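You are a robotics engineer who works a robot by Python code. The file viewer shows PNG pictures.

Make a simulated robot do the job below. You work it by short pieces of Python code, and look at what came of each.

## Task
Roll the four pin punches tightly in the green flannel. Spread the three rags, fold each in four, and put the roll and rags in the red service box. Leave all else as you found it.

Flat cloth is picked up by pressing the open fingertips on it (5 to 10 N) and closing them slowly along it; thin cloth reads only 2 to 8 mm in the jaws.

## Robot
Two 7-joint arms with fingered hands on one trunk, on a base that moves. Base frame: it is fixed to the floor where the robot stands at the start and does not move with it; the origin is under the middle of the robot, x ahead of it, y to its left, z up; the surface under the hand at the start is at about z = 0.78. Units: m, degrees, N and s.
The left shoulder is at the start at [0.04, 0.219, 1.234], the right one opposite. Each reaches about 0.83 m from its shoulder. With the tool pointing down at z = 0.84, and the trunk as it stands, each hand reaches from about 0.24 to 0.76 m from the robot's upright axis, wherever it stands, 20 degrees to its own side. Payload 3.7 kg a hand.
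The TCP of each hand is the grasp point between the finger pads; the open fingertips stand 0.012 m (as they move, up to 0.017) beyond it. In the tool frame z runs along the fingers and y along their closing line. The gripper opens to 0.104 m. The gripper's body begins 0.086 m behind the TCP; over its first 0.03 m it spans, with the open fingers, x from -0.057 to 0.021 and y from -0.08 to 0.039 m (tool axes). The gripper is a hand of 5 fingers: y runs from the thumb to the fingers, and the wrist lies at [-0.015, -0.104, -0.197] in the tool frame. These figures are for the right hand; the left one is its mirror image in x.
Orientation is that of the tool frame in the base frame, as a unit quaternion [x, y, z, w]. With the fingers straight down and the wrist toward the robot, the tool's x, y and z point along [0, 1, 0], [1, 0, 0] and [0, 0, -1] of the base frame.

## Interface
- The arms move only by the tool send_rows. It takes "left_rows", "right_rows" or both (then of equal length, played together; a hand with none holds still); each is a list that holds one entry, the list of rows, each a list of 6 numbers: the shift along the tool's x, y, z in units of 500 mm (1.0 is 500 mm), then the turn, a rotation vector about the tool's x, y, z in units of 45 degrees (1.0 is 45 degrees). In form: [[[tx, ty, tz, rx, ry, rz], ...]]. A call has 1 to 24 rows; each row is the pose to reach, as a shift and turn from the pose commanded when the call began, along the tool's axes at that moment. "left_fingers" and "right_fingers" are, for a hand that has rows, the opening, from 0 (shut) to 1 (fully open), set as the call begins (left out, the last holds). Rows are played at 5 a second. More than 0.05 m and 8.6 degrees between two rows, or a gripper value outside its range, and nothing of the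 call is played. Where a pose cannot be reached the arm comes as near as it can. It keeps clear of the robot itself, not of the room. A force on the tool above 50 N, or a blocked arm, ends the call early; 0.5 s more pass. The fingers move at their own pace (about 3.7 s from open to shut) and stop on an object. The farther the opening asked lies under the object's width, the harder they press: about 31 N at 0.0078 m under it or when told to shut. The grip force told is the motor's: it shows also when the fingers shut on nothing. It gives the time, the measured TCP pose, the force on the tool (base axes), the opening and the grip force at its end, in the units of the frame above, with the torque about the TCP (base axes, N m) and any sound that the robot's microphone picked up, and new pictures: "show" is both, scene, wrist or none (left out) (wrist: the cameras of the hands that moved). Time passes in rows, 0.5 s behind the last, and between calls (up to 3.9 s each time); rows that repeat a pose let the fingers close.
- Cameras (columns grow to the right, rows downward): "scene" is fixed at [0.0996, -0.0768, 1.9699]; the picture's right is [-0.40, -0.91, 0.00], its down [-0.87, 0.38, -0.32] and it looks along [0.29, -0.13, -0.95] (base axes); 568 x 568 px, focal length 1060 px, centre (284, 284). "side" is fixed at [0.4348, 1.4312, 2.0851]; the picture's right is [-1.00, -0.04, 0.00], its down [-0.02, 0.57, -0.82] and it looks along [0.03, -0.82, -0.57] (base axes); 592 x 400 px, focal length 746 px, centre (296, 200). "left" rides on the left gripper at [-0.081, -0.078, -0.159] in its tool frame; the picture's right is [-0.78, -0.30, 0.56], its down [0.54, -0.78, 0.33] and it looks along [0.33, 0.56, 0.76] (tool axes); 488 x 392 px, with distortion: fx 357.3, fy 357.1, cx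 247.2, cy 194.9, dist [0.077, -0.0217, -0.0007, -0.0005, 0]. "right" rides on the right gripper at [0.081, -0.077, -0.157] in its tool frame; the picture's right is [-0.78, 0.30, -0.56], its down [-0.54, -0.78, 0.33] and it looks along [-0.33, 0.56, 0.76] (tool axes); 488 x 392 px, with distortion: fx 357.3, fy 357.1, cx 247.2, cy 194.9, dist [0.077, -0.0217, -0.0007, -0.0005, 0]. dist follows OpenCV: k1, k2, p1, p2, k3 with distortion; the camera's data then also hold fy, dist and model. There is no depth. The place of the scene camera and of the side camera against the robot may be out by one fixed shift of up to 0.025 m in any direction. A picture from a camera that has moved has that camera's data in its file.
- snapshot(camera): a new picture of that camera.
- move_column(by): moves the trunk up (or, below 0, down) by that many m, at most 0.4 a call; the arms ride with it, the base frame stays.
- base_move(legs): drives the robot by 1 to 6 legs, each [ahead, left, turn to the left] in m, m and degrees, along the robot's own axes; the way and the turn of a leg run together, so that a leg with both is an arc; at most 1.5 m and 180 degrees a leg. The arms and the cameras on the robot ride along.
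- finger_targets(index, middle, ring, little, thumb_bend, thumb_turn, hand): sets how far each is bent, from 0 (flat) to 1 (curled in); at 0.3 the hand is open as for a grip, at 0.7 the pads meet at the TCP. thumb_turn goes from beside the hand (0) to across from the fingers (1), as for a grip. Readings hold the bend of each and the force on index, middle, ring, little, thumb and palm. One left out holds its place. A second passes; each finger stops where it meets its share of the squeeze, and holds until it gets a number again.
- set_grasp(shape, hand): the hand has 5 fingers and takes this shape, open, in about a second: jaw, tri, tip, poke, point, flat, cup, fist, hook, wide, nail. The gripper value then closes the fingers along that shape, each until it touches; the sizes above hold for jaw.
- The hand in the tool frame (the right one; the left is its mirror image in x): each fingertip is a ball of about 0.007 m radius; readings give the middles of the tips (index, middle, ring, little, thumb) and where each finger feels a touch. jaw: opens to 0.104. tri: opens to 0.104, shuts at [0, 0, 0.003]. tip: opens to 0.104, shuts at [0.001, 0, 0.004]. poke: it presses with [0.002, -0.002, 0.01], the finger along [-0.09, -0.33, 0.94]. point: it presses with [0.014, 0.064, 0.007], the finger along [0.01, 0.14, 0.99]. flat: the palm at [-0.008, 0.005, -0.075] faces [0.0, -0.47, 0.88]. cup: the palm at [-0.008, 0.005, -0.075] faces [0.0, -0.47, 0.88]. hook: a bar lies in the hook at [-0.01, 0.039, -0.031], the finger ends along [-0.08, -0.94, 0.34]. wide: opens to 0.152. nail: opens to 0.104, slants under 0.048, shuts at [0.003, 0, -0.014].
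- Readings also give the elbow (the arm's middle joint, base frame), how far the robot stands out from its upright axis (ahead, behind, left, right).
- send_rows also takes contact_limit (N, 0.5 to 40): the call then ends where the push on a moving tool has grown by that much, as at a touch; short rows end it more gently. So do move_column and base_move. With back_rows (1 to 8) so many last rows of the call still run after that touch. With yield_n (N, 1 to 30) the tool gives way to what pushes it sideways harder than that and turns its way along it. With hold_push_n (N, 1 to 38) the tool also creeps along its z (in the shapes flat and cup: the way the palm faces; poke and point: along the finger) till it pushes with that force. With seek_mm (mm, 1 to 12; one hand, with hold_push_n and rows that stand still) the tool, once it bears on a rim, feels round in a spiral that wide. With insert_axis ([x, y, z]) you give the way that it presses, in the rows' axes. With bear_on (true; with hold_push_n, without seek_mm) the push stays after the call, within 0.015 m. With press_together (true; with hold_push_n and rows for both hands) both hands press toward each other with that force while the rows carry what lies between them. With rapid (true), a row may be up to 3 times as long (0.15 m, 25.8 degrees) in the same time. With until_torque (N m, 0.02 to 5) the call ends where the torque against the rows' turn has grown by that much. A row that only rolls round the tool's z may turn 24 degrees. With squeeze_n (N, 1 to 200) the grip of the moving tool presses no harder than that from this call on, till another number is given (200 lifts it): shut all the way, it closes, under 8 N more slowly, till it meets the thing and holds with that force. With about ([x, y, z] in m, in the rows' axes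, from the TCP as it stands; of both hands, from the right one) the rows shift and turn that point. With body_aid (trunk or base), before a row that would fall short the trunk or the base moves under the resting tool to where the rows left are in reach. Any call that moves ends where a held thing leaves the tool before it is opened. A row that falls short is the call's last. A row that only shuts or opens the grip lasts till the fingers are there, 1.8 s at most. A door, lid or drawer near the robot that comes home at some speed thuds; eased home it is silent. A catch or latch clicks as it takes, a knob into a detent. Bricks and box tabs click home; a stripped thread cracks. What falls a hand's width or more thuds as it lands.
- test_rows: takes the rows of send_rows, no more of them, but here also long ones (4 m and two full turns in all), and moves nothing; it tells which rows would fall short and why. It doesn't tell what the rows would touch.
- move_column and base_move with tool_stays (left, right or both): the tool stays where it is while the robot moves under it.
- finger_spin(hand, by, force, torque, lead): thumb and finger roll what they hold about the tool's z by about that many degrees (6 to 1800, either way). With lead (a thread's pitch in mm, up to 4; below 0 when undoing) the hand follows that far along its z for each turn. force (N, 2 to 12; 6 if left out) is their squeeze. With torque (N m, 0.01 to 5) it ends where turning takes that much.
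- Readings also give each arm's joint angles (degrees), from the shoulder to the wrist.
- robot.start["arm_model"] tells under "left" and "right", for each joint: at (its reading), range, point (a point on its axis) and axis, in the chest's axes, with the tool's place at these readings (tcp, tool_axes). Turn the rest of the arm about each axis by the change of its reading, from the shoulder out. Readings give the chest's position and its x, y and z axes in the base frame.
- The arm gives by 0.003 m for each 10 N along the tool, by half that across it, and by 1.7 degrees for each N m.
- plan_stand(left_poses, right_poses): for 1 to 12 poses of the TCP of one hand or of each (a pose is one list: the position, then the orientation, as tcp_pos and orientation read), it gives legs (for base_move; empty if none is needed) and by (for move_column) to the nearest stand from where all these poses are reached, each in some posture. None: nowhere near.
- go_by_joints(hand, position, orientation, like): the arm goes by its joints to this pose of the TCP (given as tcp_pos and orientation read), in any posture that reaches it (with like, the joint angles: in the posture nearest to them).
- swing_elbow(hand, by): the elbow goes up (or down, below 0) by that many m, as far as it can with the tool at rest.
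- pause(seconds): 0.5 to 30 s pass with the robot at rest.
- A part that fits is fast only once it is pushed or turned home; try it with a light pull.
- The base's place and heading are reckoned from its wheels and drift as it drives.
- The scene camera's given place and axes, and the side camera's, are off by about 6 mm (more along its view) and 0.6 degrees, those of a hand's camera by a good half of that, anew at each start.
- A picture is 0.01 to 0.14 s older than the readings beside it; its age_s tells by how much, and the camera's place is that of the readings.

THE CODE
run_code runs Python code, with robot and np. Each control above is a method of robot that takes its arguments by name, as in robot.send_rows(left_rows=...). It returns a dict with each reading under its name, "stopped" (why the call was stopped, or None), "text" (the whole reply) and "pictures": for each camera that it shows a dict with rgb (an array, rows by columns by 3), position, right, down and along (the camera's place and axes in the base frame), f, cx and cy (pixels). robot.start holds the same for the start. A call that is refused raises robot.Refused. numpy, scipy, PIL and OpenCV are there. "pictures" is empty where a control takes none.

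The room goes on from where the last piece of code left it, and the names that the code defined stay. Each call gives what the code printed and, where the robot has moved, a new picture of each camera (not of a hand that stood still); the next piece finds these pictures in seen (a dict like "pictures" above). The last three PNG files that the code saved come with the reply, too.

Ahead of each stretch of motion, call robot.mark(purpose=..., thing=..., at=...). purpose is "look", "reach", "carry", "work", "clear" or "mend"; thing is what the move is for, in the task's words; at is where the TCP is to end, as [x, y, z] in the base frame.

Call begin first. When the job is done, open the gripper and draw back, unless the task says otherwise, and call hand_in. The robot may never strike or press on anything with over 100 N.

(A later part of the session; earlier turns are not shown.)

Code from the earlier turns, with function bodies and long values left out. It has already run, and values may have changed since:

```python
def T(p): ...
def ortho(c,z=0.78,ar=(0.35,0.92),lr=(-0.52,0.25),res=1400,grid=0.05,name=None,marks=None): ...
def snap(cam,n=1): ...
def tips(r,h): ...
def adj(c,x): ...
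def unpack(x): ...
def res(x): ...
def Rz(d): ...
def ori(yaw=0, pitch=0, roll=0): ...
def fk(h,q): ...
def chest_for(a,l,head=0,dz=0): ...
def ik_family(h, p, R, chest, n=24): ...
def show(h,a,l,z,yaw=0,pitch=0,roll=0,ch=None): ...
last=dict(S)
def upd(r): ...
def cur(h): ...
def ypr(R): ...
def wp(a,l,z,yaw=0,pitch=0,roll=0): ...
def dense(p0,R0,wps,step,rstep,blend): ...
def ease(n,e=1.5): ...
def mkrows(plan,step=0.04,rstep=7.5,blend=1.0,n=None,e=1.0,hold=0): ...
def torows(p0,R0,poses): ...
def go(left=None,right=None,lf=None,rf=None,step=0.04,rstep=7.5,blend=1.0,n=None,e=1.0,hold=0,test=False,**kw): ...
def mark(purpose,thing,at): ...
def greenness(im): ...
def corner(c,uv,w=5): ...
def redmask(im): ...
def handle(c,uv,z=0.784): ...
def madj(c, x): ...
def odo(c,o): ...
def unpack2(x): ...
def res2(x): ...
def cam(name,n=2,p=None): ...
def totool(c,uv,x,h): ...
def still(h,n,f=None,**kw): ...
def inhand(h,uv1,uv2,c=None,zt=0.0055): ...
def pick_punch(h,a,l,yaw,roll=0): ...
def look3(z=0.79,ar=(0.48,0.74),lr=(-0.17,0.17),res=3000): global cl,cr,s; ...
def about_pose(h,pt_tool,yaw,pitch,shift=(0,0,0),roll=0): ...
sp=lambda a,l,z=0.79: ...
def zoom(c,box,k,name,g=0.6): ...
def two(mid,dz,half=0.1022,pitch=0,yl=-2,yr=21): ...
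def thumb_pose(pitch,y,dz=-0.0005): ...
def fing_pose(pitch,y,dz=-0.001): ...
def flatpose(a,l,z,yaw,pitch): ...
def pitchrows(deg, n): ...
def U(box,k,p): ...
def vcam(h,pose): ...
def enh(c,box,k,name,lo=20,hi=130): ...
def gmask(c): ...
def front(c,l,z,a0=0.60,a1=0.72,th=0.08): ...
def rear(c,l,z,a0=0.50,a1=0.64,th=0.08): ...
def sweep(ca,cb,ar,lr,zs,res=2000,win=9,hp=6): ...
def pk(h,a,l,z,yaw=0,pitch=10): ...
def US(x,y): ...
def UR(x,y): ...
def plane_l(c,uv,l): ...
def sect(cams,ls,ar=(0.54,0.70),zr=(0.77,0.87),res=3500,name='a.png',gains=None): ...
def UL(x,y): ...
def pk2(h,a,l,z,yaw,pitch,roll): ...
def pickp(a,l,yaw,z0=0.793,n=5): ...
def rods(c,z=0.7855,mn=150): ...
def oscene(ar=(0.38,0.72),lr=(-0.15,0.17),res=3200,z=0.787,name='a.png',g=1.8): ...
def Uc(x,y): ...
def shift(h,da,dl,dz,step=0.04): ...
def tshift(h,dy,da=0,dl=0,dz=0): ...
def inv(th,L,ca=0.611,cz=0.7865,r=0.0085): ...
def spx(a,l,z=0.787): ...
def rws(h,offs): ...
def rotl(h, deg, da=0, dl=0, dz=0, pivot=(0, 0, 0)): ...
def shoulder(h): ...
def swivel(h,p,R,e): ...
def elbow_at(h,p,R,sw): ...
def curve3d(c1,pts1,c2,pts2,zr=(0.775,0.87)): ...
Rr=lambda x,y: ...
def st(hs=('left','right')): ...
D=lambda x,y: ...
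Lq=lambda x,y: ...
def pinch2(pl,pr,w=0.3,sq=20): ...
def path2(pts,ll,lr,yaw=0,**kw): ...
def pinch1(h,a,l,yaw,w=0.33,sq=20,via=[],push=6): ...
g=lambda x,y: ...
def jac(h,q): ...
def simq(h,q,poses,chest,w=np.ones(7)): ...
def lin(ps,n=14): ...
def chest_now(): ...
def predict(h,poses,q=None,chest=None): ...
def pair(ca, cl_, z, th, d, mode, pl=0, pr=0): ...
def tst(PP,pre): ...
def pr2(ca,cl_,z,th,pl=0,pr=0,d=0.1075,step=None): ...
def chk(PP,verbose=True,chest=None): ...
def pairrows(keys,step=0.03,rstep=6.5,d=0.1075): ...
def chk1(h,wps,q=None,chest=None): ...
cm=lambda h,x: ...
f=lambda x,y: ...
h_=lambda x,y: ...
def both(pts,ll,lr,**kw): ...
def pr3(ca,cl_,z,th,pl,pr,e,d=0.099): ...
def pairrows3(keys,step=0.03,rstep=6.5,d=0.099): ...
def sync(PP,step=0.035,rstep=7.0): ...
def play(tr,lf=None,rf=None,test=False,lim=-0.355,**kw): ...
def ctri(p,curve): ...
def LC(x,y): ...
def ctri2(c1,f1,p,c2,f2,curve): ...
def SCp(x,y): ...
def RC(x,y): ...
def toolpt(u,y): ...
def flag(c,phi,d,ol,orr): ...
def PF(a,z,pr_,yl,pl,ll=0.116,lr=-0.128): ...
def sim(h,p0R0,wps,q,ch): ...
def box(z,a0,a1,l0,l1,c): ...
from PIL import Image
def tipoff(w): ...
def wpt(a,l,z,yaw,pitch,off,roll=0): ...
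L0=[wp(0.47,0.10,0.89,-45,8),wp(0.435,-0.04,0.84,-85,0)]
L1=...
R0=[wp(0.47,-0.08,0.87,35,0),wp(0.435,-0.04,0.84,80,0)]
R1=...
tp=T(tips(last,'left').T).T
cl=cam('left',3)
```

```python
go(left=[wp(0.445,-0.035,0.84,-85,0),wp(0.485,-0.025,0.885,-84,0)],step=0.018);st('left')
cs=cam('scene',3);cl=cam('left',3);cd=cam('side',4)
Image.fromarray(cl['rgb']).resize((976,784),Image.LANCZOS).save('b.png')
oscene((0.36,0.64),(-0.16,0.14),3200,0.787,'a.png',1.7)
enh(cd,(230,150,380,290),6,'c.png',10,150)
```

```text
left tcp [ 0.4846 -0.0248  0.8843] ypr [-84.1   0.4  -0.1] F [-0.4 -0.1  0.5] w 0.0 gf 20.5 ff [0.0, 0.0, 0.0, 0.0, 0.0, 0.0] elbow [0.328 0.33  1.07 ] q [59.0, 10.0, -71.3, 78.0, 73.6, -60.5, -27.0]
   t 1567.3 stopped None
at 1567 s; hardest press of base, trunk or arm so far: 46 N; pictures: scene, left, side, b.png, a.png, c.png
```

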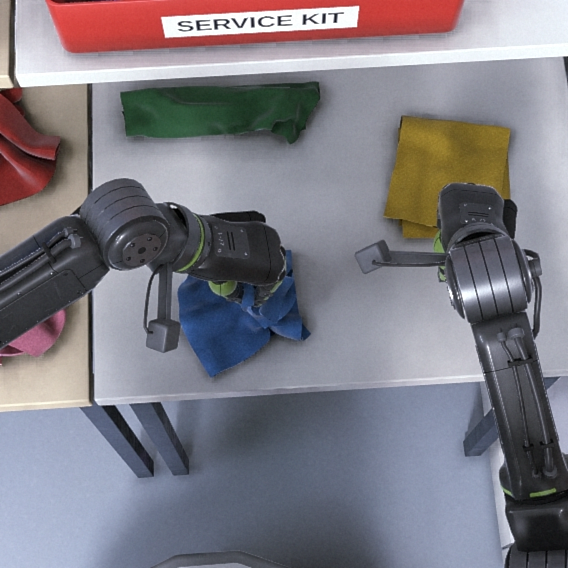

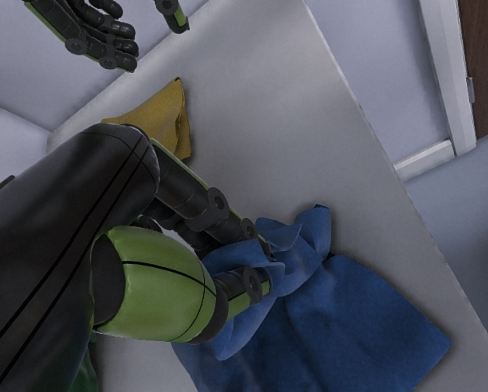

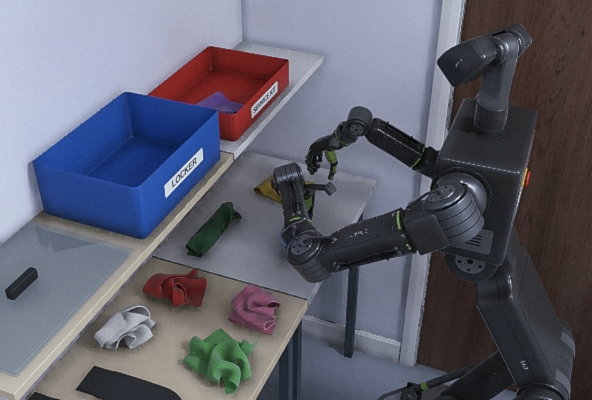

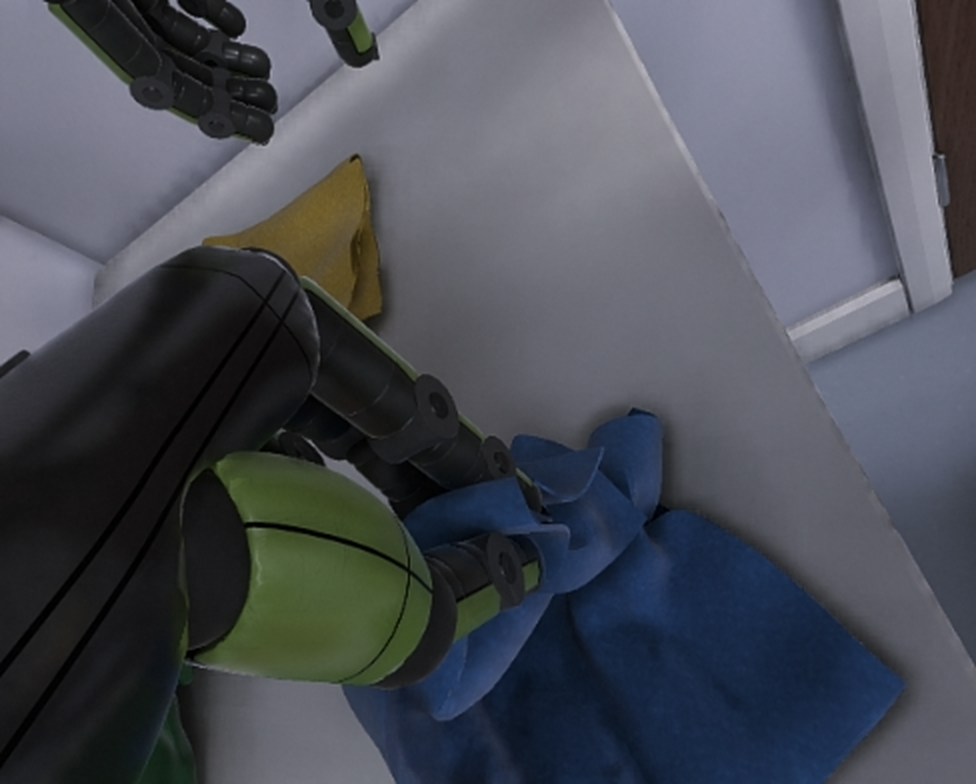

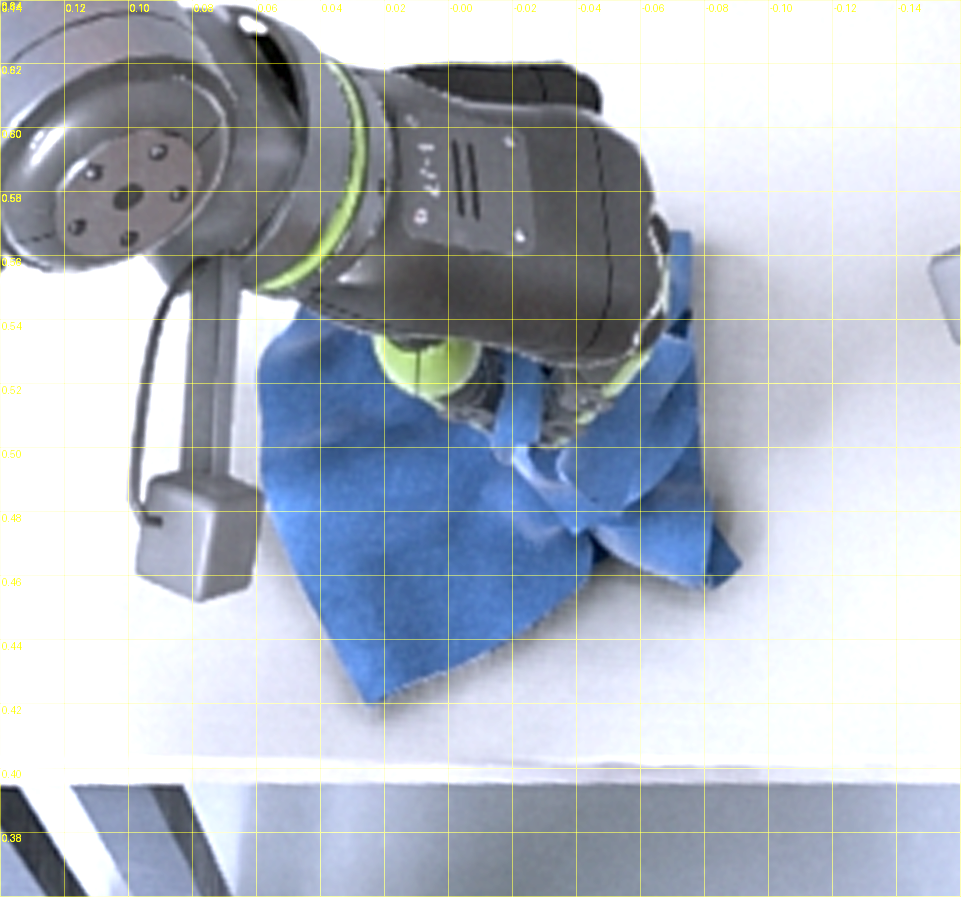

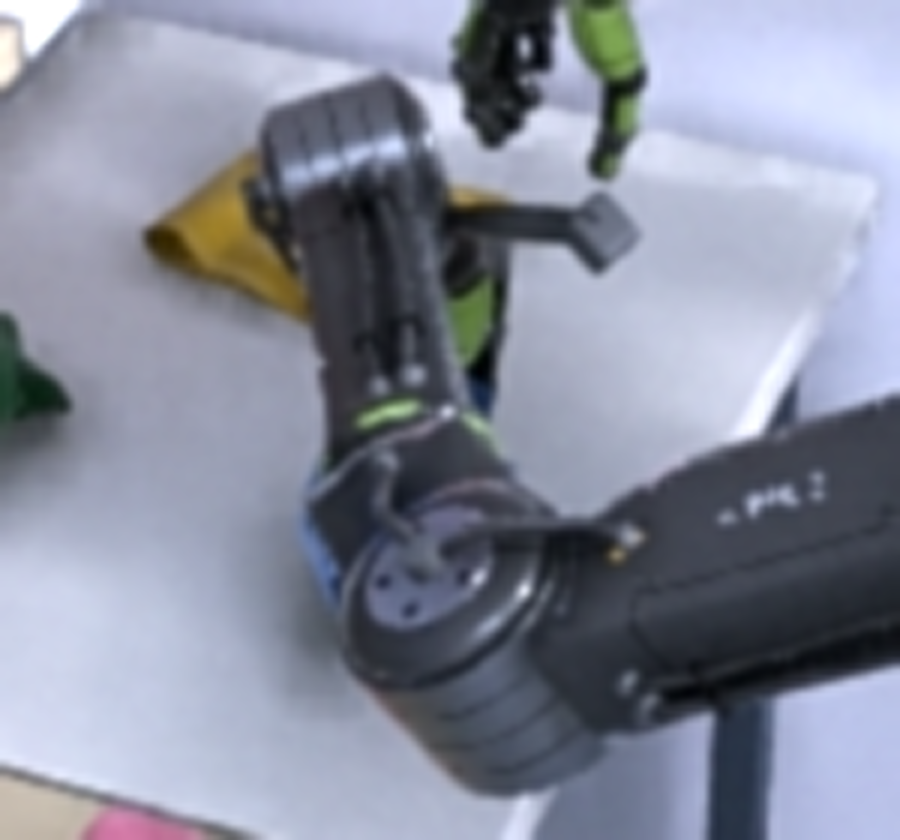

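```python
P=[wp(0.545,0.02,0.905,-78,0),wp(0.615,0.05,0.875,-65,2),wp(0.672,0.06,0.818,-55,4)]
go(left=P,step=0.022,test='q')
go(left=P,step=0.022);st('left')
cs=cam('scene',3);cl=cam('left',3);cr=cam('right',3)
Image.fromarray(cl['rgb']).resize((976,784),Image.LANCZOS).save('b.png')
oscene((0.38,0.74),(-0.16,0.16),2800,0.787,'a.png',1.6)
```

```text
left n 12 elbow l min 0.212 max 0.338 zmin 1.072 zmax 1.122 amax 0.345 wrist l min 0.088 q end [ 68. -12. -54.   2.  88. -44. -64.] margin [102.  11.  76.  -0.  76.  53. 108.]
left tcp [0.6721 0.0602 0.8187] ypr [-54.8   4.1   0.2] F [-0.1 -0.   0.7] w 0.0 gf 21.4 ff [0.0, 0.1, 0.1, 0.0, 0.0, 0.0] elbow [0.345 0.23  1.114] q [68.6, -7.8, -89.9, 9.6, 120.2, -40.8, -59.5]
   t 1571.3 stopped None
at 1571 s; hardest press of base, trunk or arm so far: 46 N; pictures: scene, left, side, b.png, a.png
```

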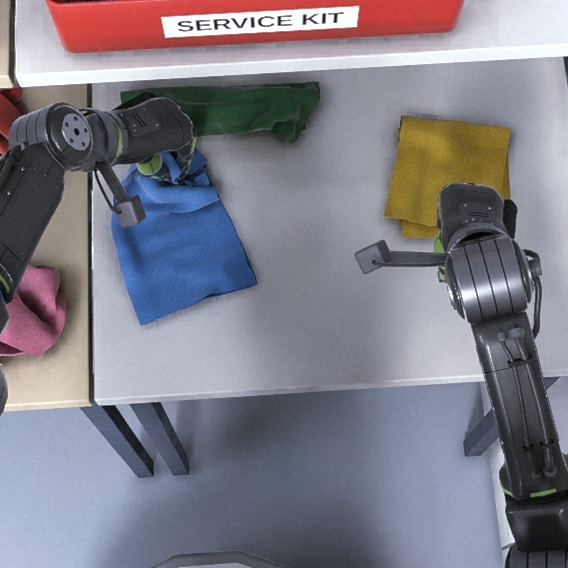

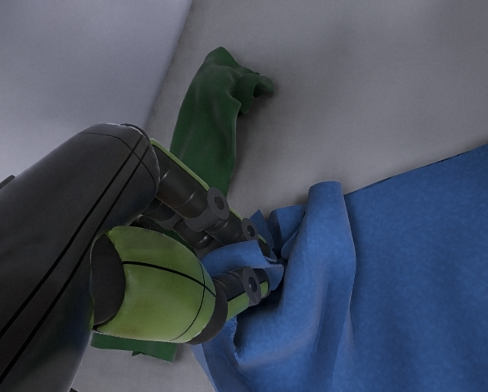

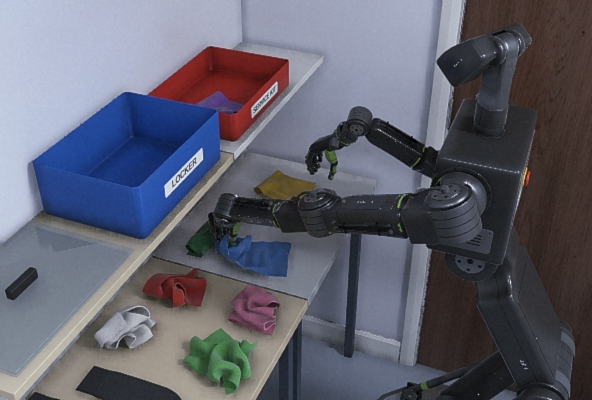

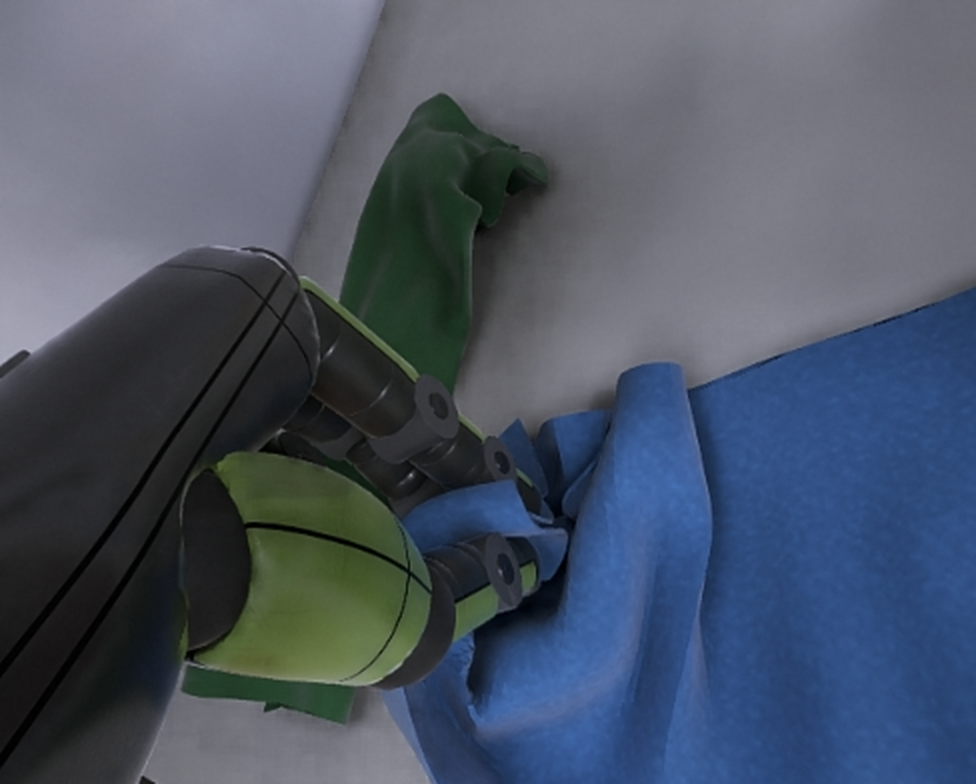

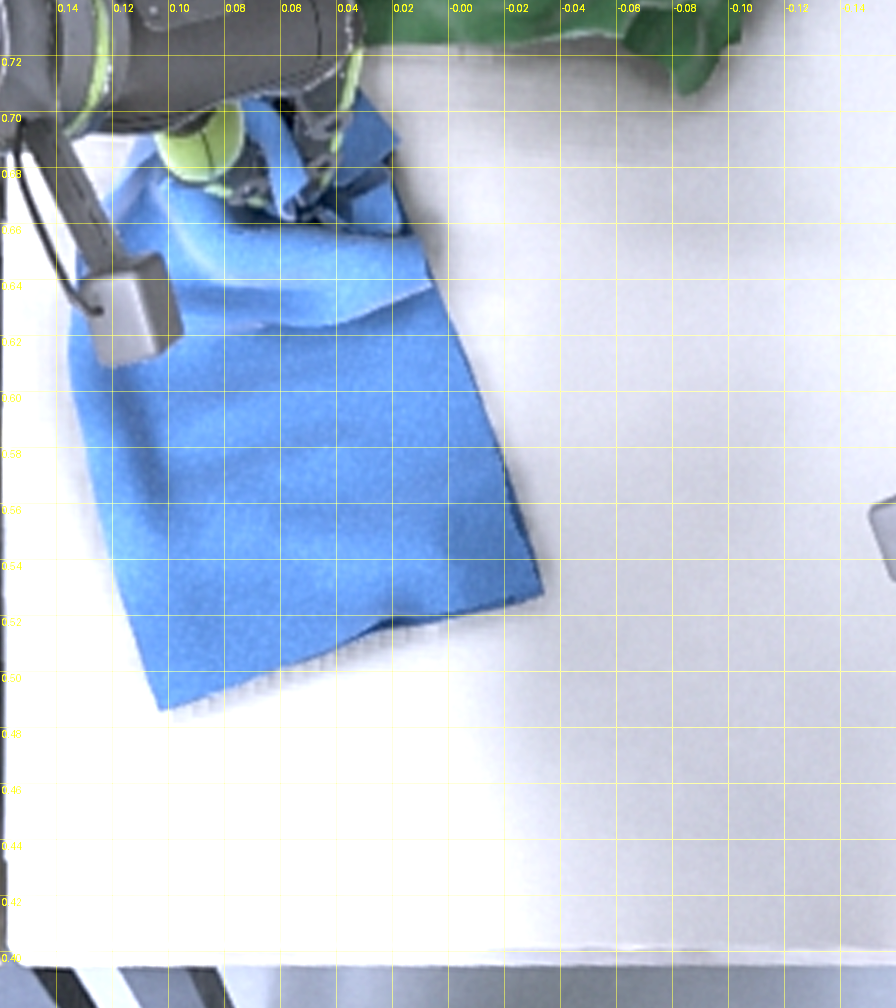

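```python
R0=[wp(0.50,-0.10,0.865,-3,-4),wp(0.518,0.018,0.825,0,-8),wp(0.52,0.02,0.798,0,-8)+(0.012,)]
go(right=R0,rf=0.2,step=0.035,test='q')
go(right=R0,rf=0.2,step=0.035);st('right')
still('right',5,None,hold_push_n=3);st('right')
z=T(cur('right')[0])[2]
go(right=[wp(0.445,-0.008,z,0,-8)],step=0.014,hold_push_n=3);st()
cs=cam('scene',3);cl=cam('left',3);cr=cam('right',3)
Image.fromarray(cr['rgb']).resize((976,784),Image.LANCZOS).save('b.png')
oscene((0.38,0.74),(-0.16,0.16),2800,0.787,'a.png',1.6)
```

```text
right n 11 elbow l min -0.284 max -0.149 zmin 0.939 zmax 0.956 amax 0.206 wrist l min -0.217 q end [ 23.   2. -31.  88.  -2. -82.  32.] margin [ 81.  25. 116.  33. 148.  25. 140.]
right tcp [0.5202 0.0205 0.7985] ypr [ 0.3 -8.  -0. ] F [-0.   0.3  0.8] w 0.0216 gf 0.1 ff [0.1, 0.0, 0.1, 0.0, 0.1, 0.0] elbow [ 0.229 -0.19   0.959] q [29.2, 10.4, -43.3, 89.1, 7.4, -82.2, 43.3]
   t 1573.9 stopped None
right tcp [0.5198 0.0206 0.7937] ypr [ 0.2 -8.  -0. ] F [-0.1  0.3  0.6] w 0.0216 gf 0.0 ff [0.0, 0.1, 0.0, 0.0, 0.1, 0.1] elbow [ 0.227 -0.191  0.958] q [28.9, 10.4, -43.4, 88.5, 7.1, -81.5, 43.4]
   t 1575.2 stopped None
left tcp [0.6725 0.0605 0.8189] ypr [-54.8   4.    0.2] F [-0.1 -0.   0.6] w 0.0 gf 21.3 ff [0.0, 0.1, 0.1, 0.0, 0.1, 0.1] elbow [0.347 0.23  1.114] q [69.2, -7.8, -95.3, 9.7, 125.7, -40.5, -59.6]
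right tcp [ 0.4443 -0.0082  0.7942] ypr [-0.2 -8.   0.1] F [0.2 0.4 0.6] w 0.0198 gf 0.1 ff [0.0, 0.1, 0.0, 0.0, 0.0, 0.1] elbow [ 0.171 -0.232  0.94 ] q [17.8, 17.9, -43.2, 106.8, 4.6, -86.6, 46.6]
   t 1577.1 stopped None
at 1577 s; hardest press of base, trunk or arm so far: 46 N; pictures: scene, right, side, b.png, a.png
```

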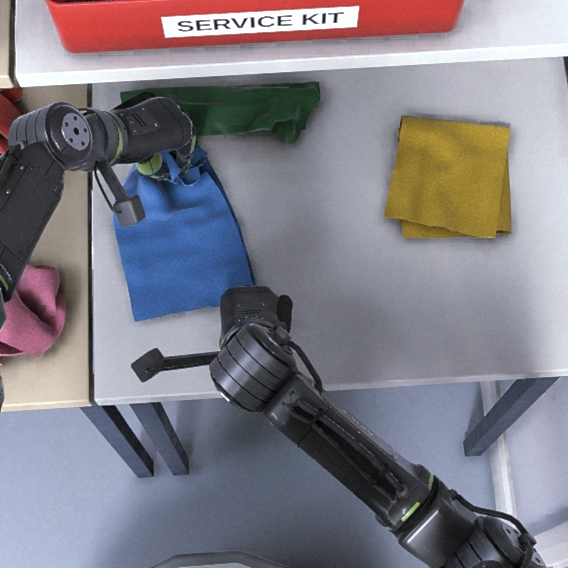

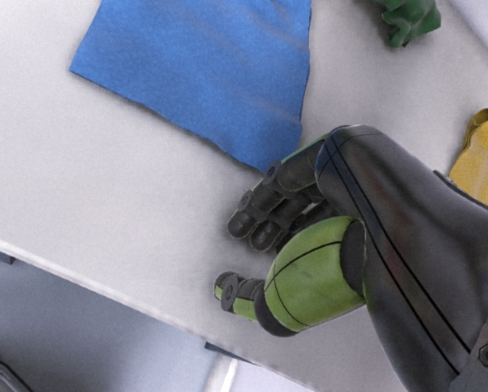

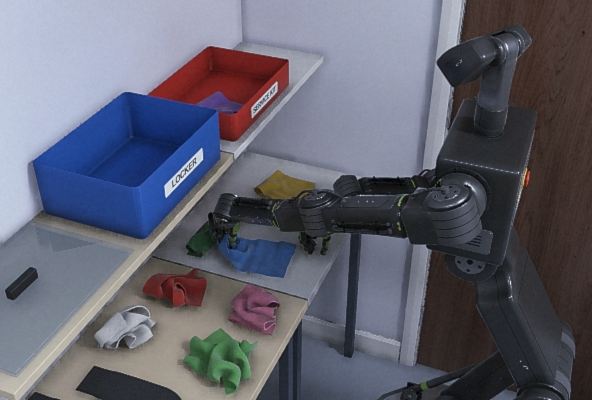

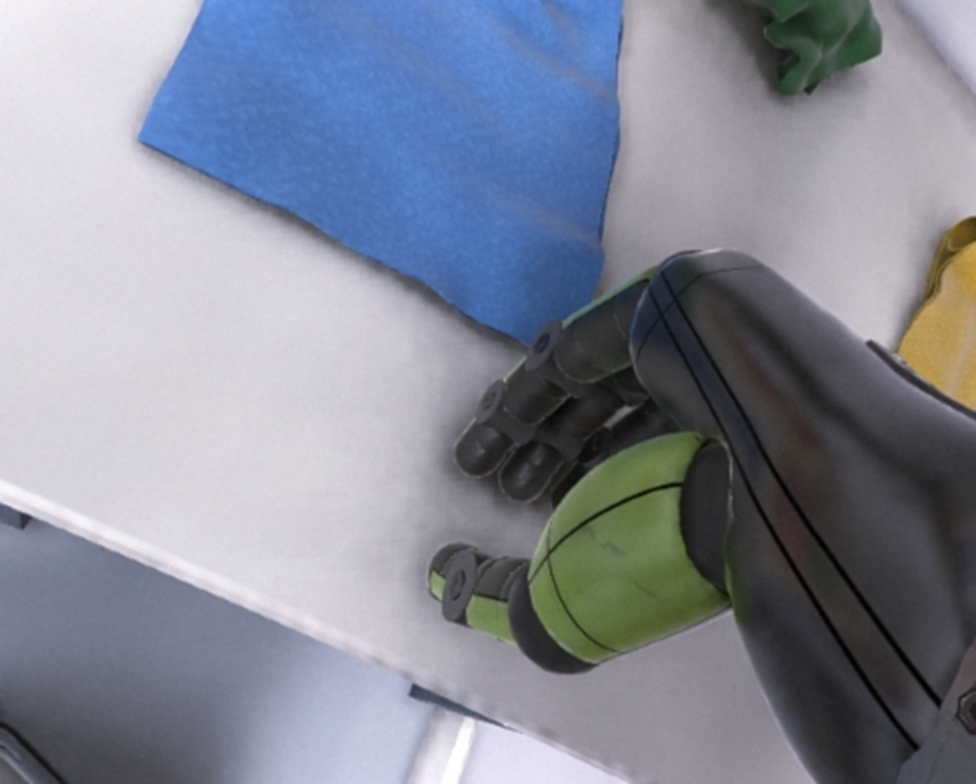

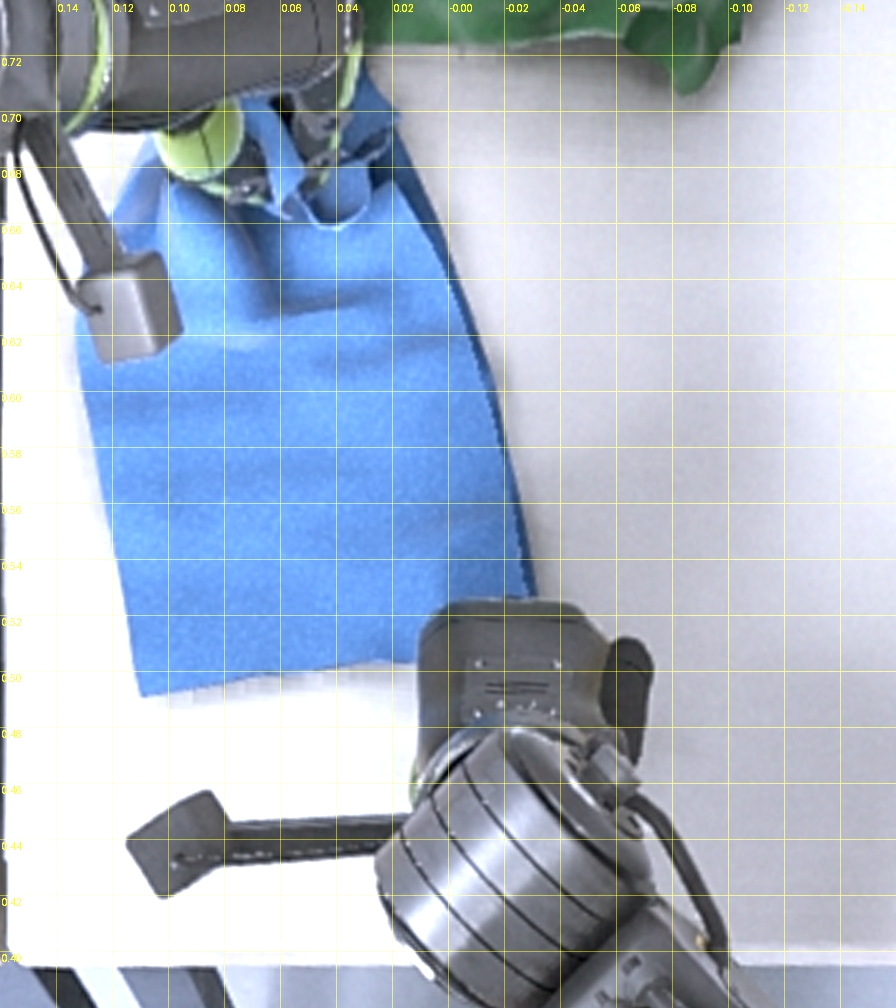

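```python
go(right=[wp(0.455,0.0,0.815,0,-8),wp(0.515,0.03,0.812,0,-8),wp(0.519,0.032,0.7925,0,-8)+(0.01,)],step=0.025);st('right')
PP=[(wp(0.60,0.04,0.862,-70,0),wp(0.436,0.007,0.7925,0,-8))]
tr=sync(PP,0.014,5);play(tr,test='q');play(tr);st()
cs=cam('scene',3);cl=cam('left',3);cr=cam('right',3)
Image.fromarray(cr['rgb']).resize((976,784),Image.LANCZOS).save('b.png')
Image.fromarray(cl['rgb']).resize((976,784),Image.LANCZOS).save('c.png')
oscene((0.38,0.74),(-0.16,0.16),2800,0.787,'a.png',1.6)
```

```text
right tcp [0.5194 0.0323 0.7928] ypr [-0.2 -7.9  0.1] F [0.2 0.3 1. ] w 0.0208 gf 0.0 ff [0.1, 0.0, 0.0, 0.0, 0.1, 0.0] elbow [ 0.227 -0.178  0.957] q [28.7, 8.2, -43.1, 87.3, 5.2, -81.7, 43.7]
   t 1579.2 stopped None
left n 8 elbow l min 0.240 max 0.319 zmin 1.115 zmax 1.160 amax 0.366 wrist l min 0.143 q end [  79.    8. -106.   51.  118.  -38.  -42.] margin [ 91.  17.  41.  11.  39.  75. 115.]
right n 8 elbow l min -0.221 max -0.181 zmin 0.936 zmax 0.955 amax 0.224 wrist l min -0.008 q end [ 17.  16. -44. 107.   3. -87.  47.] margin [ 83.  32. 103.  37. 159.  28. 125.]
left tcp [0.6004 0.0415 0.8621] ypr [-70.4  -0.    0. ] F [-0.4 -0.3  0.5] w 0.0 gf 20.6 ff [0.0, 0.0, 0.0, 0.0, 0.0, 0.0] elbow [0.362 0.323 1.154] q [77.3, 8.7, -101.7, 51.8, 112.9, -40.2, -41.2]
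right tcp [0.4363 0.007  0.7929] ypr [ 0.2 -7.8 -0.3] F [0.8 0.4 3.1] w 0.0213 gf 0.0 ff [0.1, 0.0, 0.0, 0.1, 0.0, 0.0] elbow [ 0.17  -0.223  0.938] q [17.5, 16.3, -45.1, 106.7, 2.4, -87.3, 47.6]
   t 1581.2 stopped None
at 1581 s; hardest press of base, trunk or arm so far: 46 N; pictures: scene, right, left, side, b.png, c.png, a.png
```

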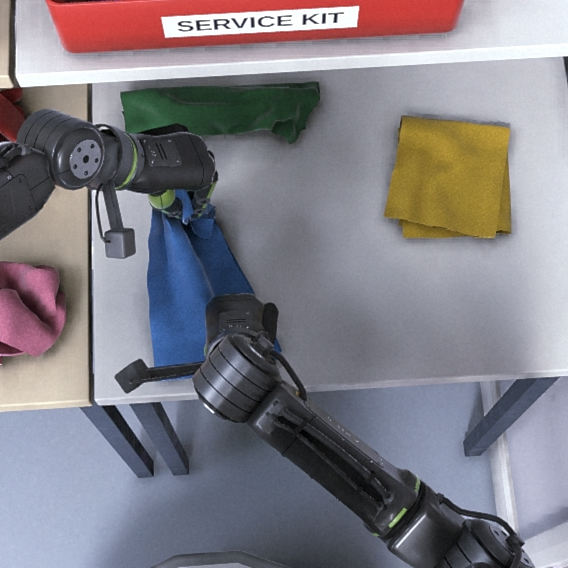

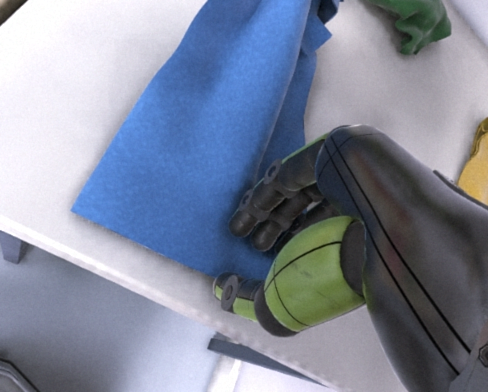

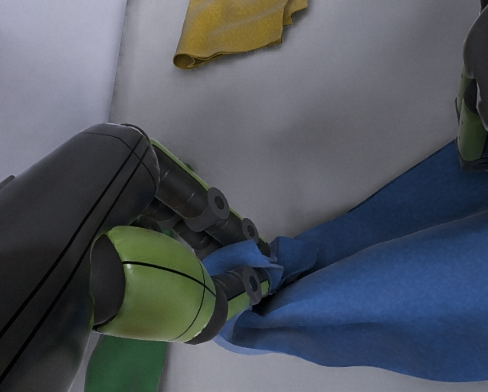

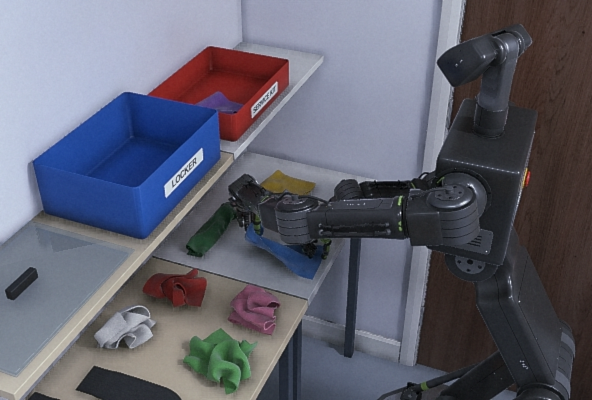

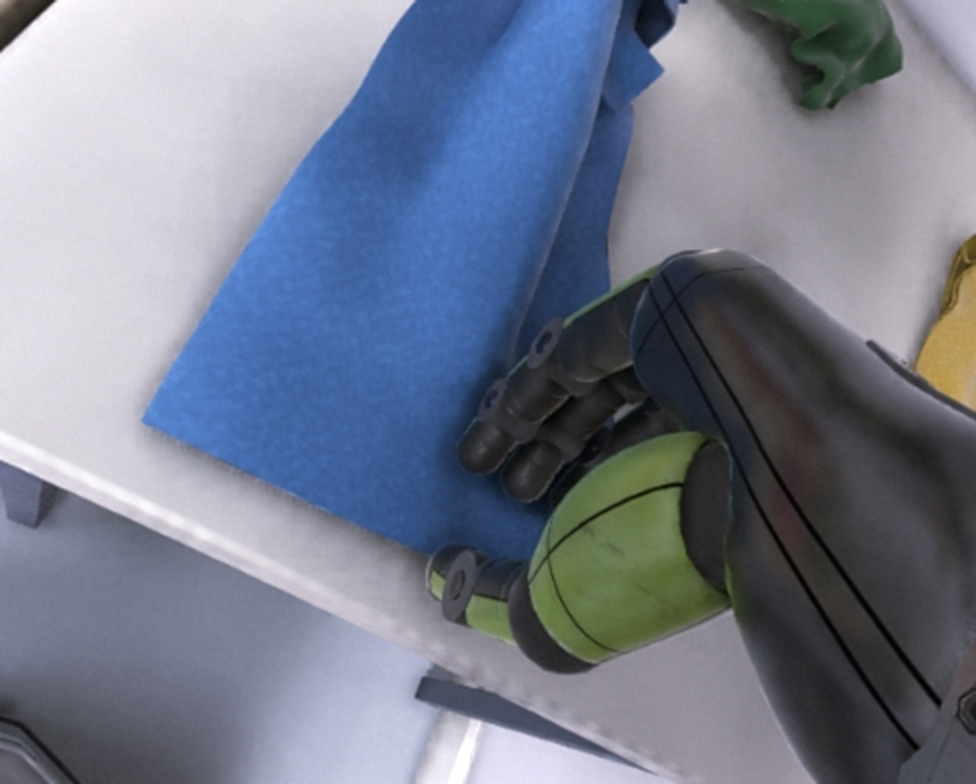

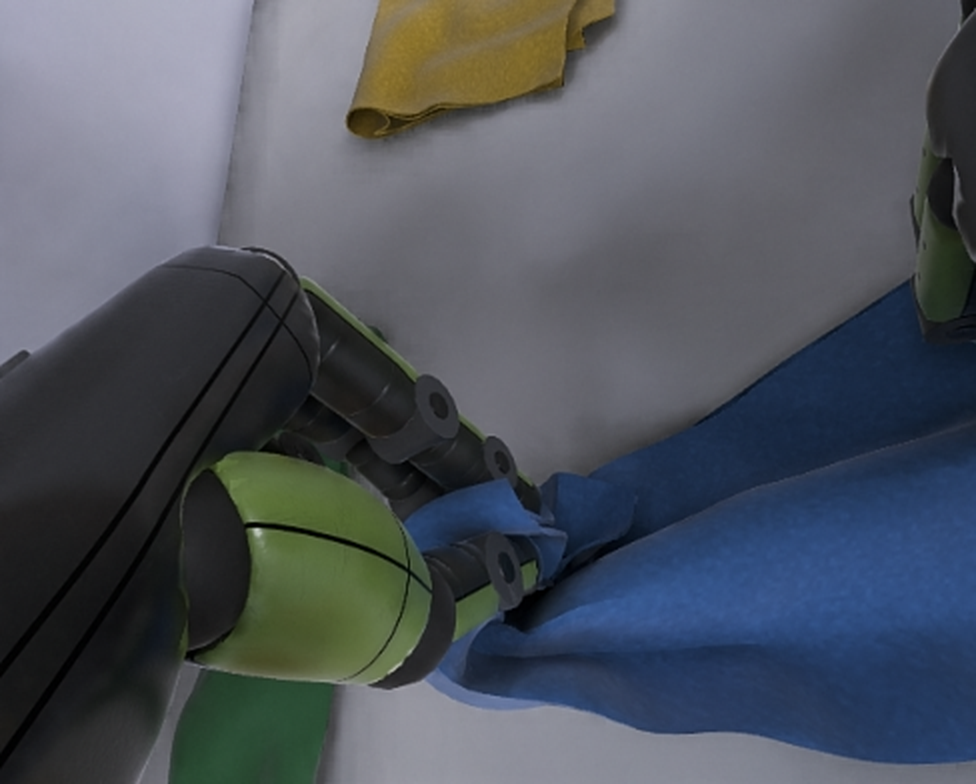

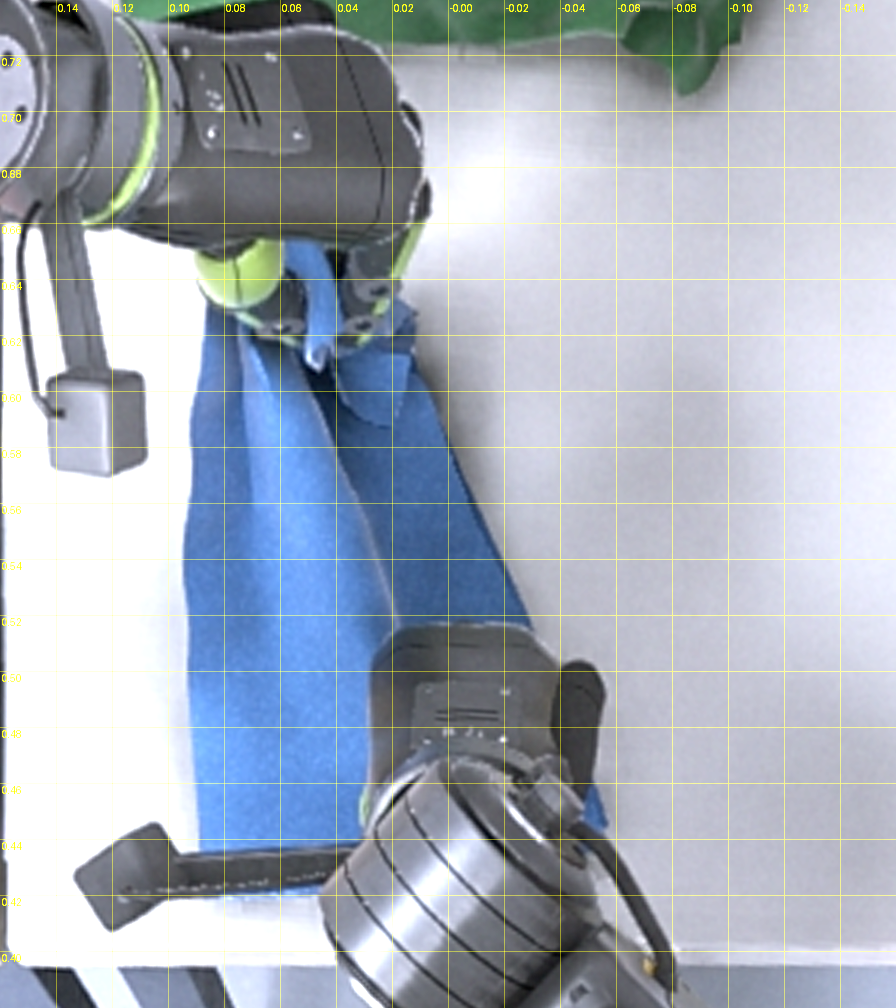

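```python
go(left=[wp(0.615,0.055,0.83,-68,0),wp(0.62,0.06,0.812,-66,0)],step=0.014);st('left')
go(left=[wp(0.628,0.06,0.818,-66,0)],lf=0.35,n=5)
go(left=[wp(0.645,0.062,0.845,-62,0),wp(0.62,0.10,0.875,-45,4),wp(0.58,0.16,0.88,-25,6)],step=0.03);st('left')
cs=cam('scene',3);cl=cam('left',3);cr=cam('right',3)
Image.fromarray(cr['rgb']).resize((976,784),Image.LANCZOS).save('b.png')
Image.fromarray(cl['rgb']).resize((976,784),Image.LANCZOS).save('c.png')
oscene((0.38,0.74),(-0.16,0.16),2800,0.787,'a.png',1.6)
```

```text
left tcp [0.6195 0.0589 0.813 ] ypr [-65.8   0.3   0.1] F [-1.3 -1.   0.6] w 0.0 gf 20.9 ff [0.1, 0.1, 0.1, 0.0, 0.0, 0.0] elbow [0.353 0.303 1.119] q [70.5, 5.2, -97.9, 39.2, 113.4, -39.2, -48.1]
   t 1583.4 stopped None
left tcp [0.5805 0.1606 0.8791] ypr [-25.3   6.1  -0.3] F [0.  0.  0.8] w 0.0374 gf 0.0 ff [0.0, 0.1, 0.0, 0.1, 0.0, 0.0] elbow [0.326 0.45  1.191] q [84.3, 32.9, -112.1, 92.6, 40.5, -35.9, 65.0]
   t 1588.4 stopped None
at 1588 s; hardest press of base, trunk or arm so far: 46 N; pictures: scene, left, side, b.png, c.png, a.png
```

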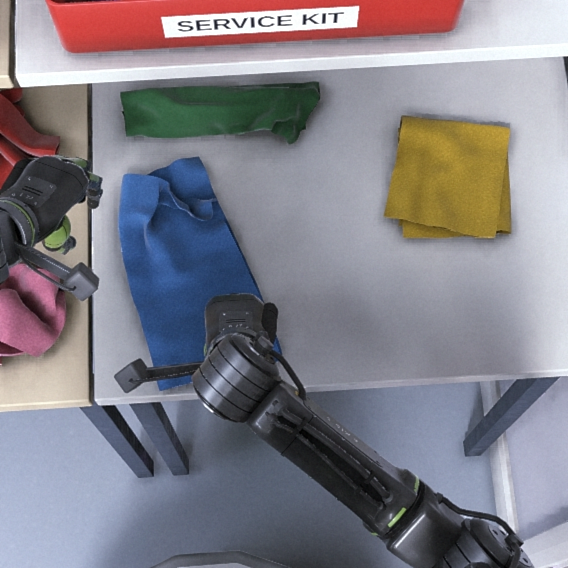

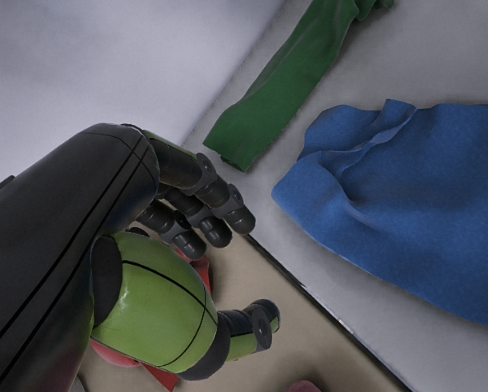

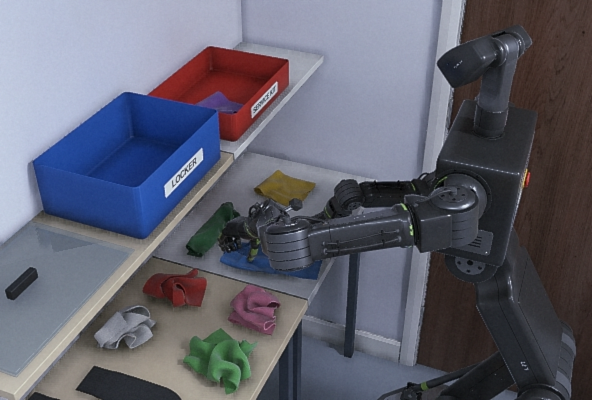

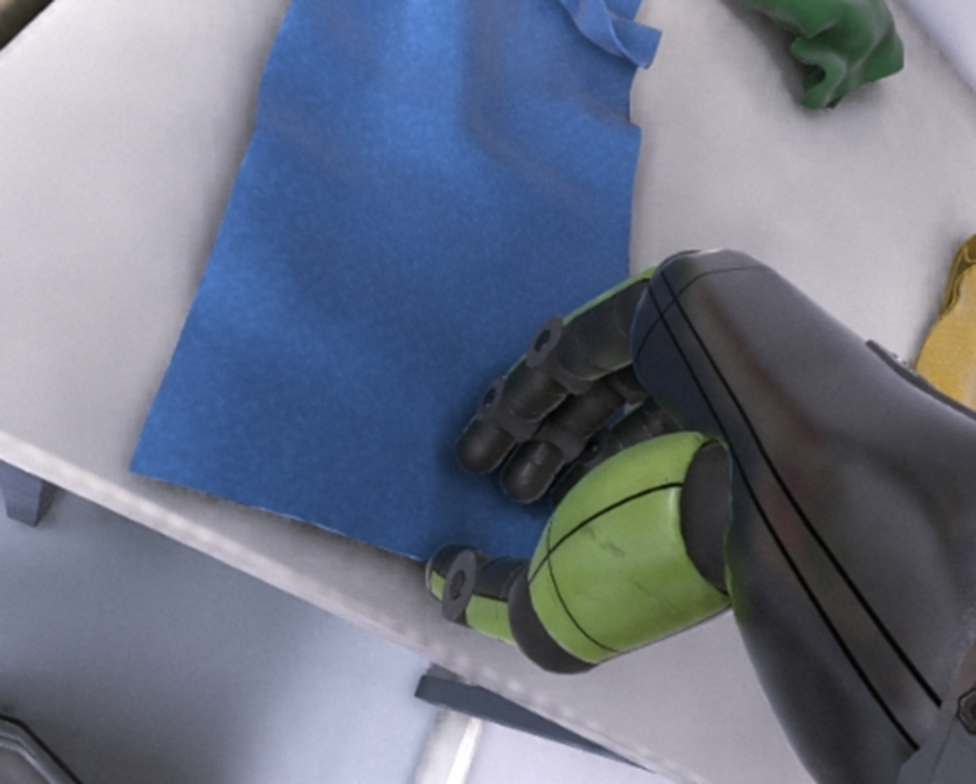

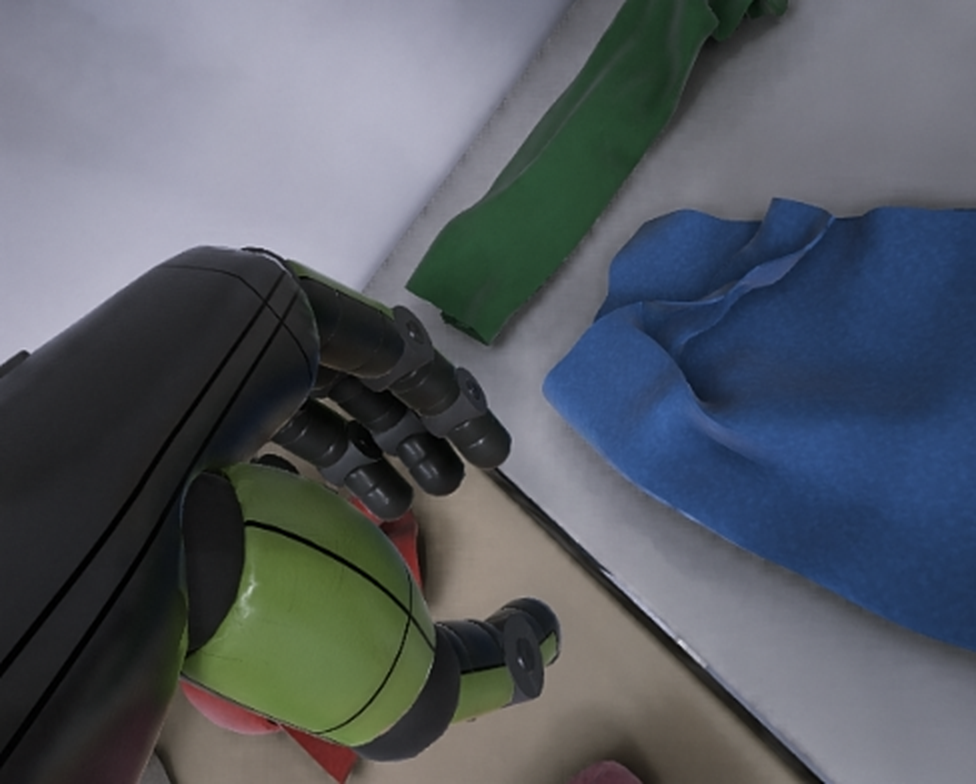

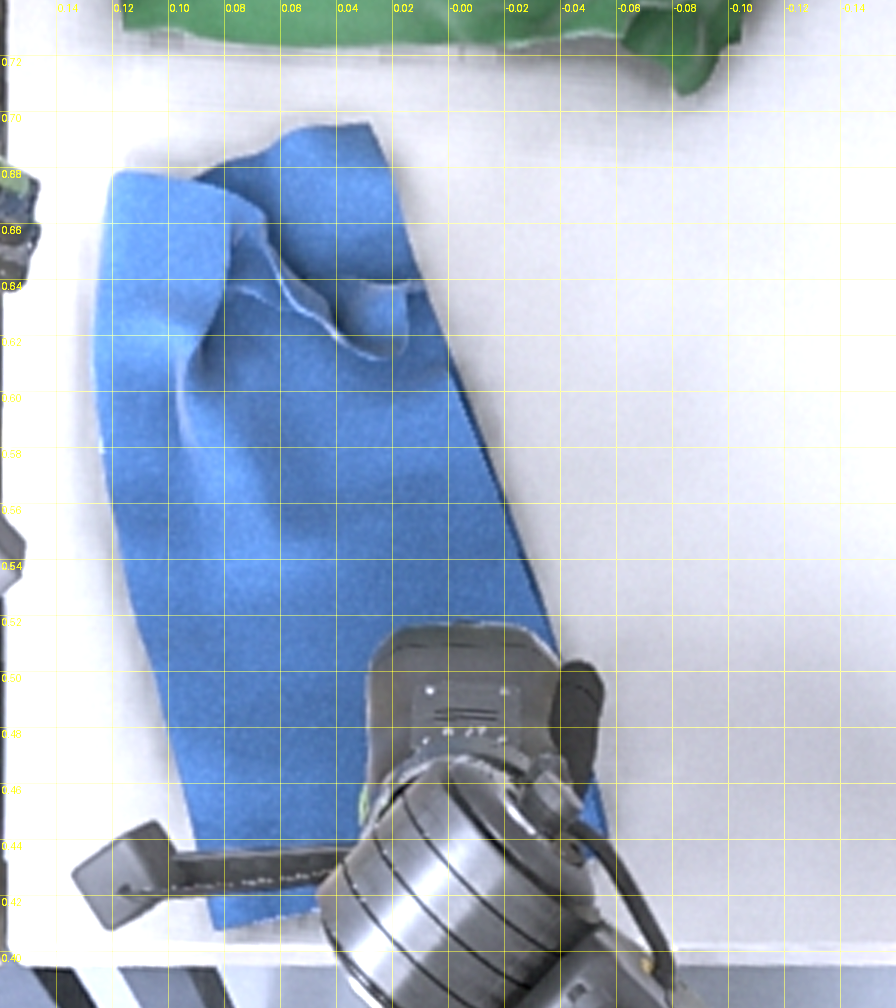

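```python
go(left=[wp(0.51,0.27,0.92,0,12)],right=[wp(0.44,0.008,0.812,0,-7),wp(0.47,0.02,0.83,3,-5)],step=0.04,rf=0.55,test='q')
mark('reach','blue rag, middle of the strip',[0.557,0.053,0.791])
trL=mkrows({'left':[wp(0.51,0.27,0.92,0,12)],'right':[wp(0.438,0.008,0.812,0,-7),wp(0.49,0.028,0.835,6,-4),wp(0.552,0.051,0.825,12,0)]},0.025,7.5,1.0,None,1.0,0)
play(trL,rf=0.55,test='q')
still('right',1,None) if False else None
go(right=[wp(0.437,0.007,0.808,0,-8)],n=2)
play(mkrows({'left':[wp(0.51,0.27,0.92,0,12)],'right':[wp(0.49,0.028,0.835,6,-4),wp(0.555,0.052,0.822,12,0)]},0.028,7.5,1.0,None,1.0,0),rf=0.55);st()
cs=cam('scene',3);cr=cam('right',3)
tp=T(tips(last,'right').T).T;print(tp.round(3))
ortho(cr,0.782,(0.44,0.72),(-0.08,0.16),3400,0.02,'a.png',marks=list(tp));
```

```text
left n 5 elbow l min 0.464 max 0.538 zmin 1.184 zmax 1.188 amax 0.319 wrist l min 0.236 q end [  80.   53. -107.  120.   20.  -63.   90.] margin [ 86.  58.  36.  24. 127.  52.  82.]
right n 5 elbow l min -0.222 max -0.211 zmin 0.938 zmax 0.947 amax 0.201 wrist l min -0.007 q end [ 24.  14. -44. 105.   5. -88.  44.] margin [ 84.  37. 102.  36. 159.  26. 125.]
left n 7 elbow l min 0.460 max 0.538 zmin 1.184 zmax 1.188 amax 0.322 wrist l min 0.234 q end [  81.   53. -107.  120.   20.  -63.   90.] margin [ 86.  57.  36.  24. 126.  52.  82.]
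right n 7 elbow l min -0.221 max -0.186 zmin 0.938 zmax 0.969 amax 0.246 wrist l min -0.007 q end [ 33.  10. -45.  87.  10. -73.  35.] margin [ 84.  33. 102.  36. 154.  26. 125.]
left tcp [0.5102 0.2698 0.9202] ypr [ 0.  12.1  0.3] F [ 0.1 -0.1  0.6] w 0.0374 gf 0.0 ff [0.0, 0.1, 0.0, 0.0, 0.0, 0.1] elbow [0.249 0.537 1.185] q [79.4, 53.9, -105.4, 120.8, 19.4, -63.9, 90.1]
right tcp [0.5556 0.0518 0.8215] ypr [11.6  0.1 -0.2] F [-0.1  0.4  0.4] w 0.0569 gf 0.1 ff [0.0, 0.0, 0.1, 0.1, 0.0, 0.0] elbow [ 0.244 -0.184  0.969] q [32.5, 9.2, -44.6, 86.4, 8.3, -72.5, 34.6]
   t 1591.5 stopped None
[[0.59  0.064 0.817]
 [0.593 0.048 0.818]
 [0.596 0.032 0.822]
 [0.601 0.018 0.834]
 [0.521 0.045 0.819]]
at 1591 s; hardest press of base, trunk or arm so far: 46 N; pictures: scene, right, left, side, a.png
```

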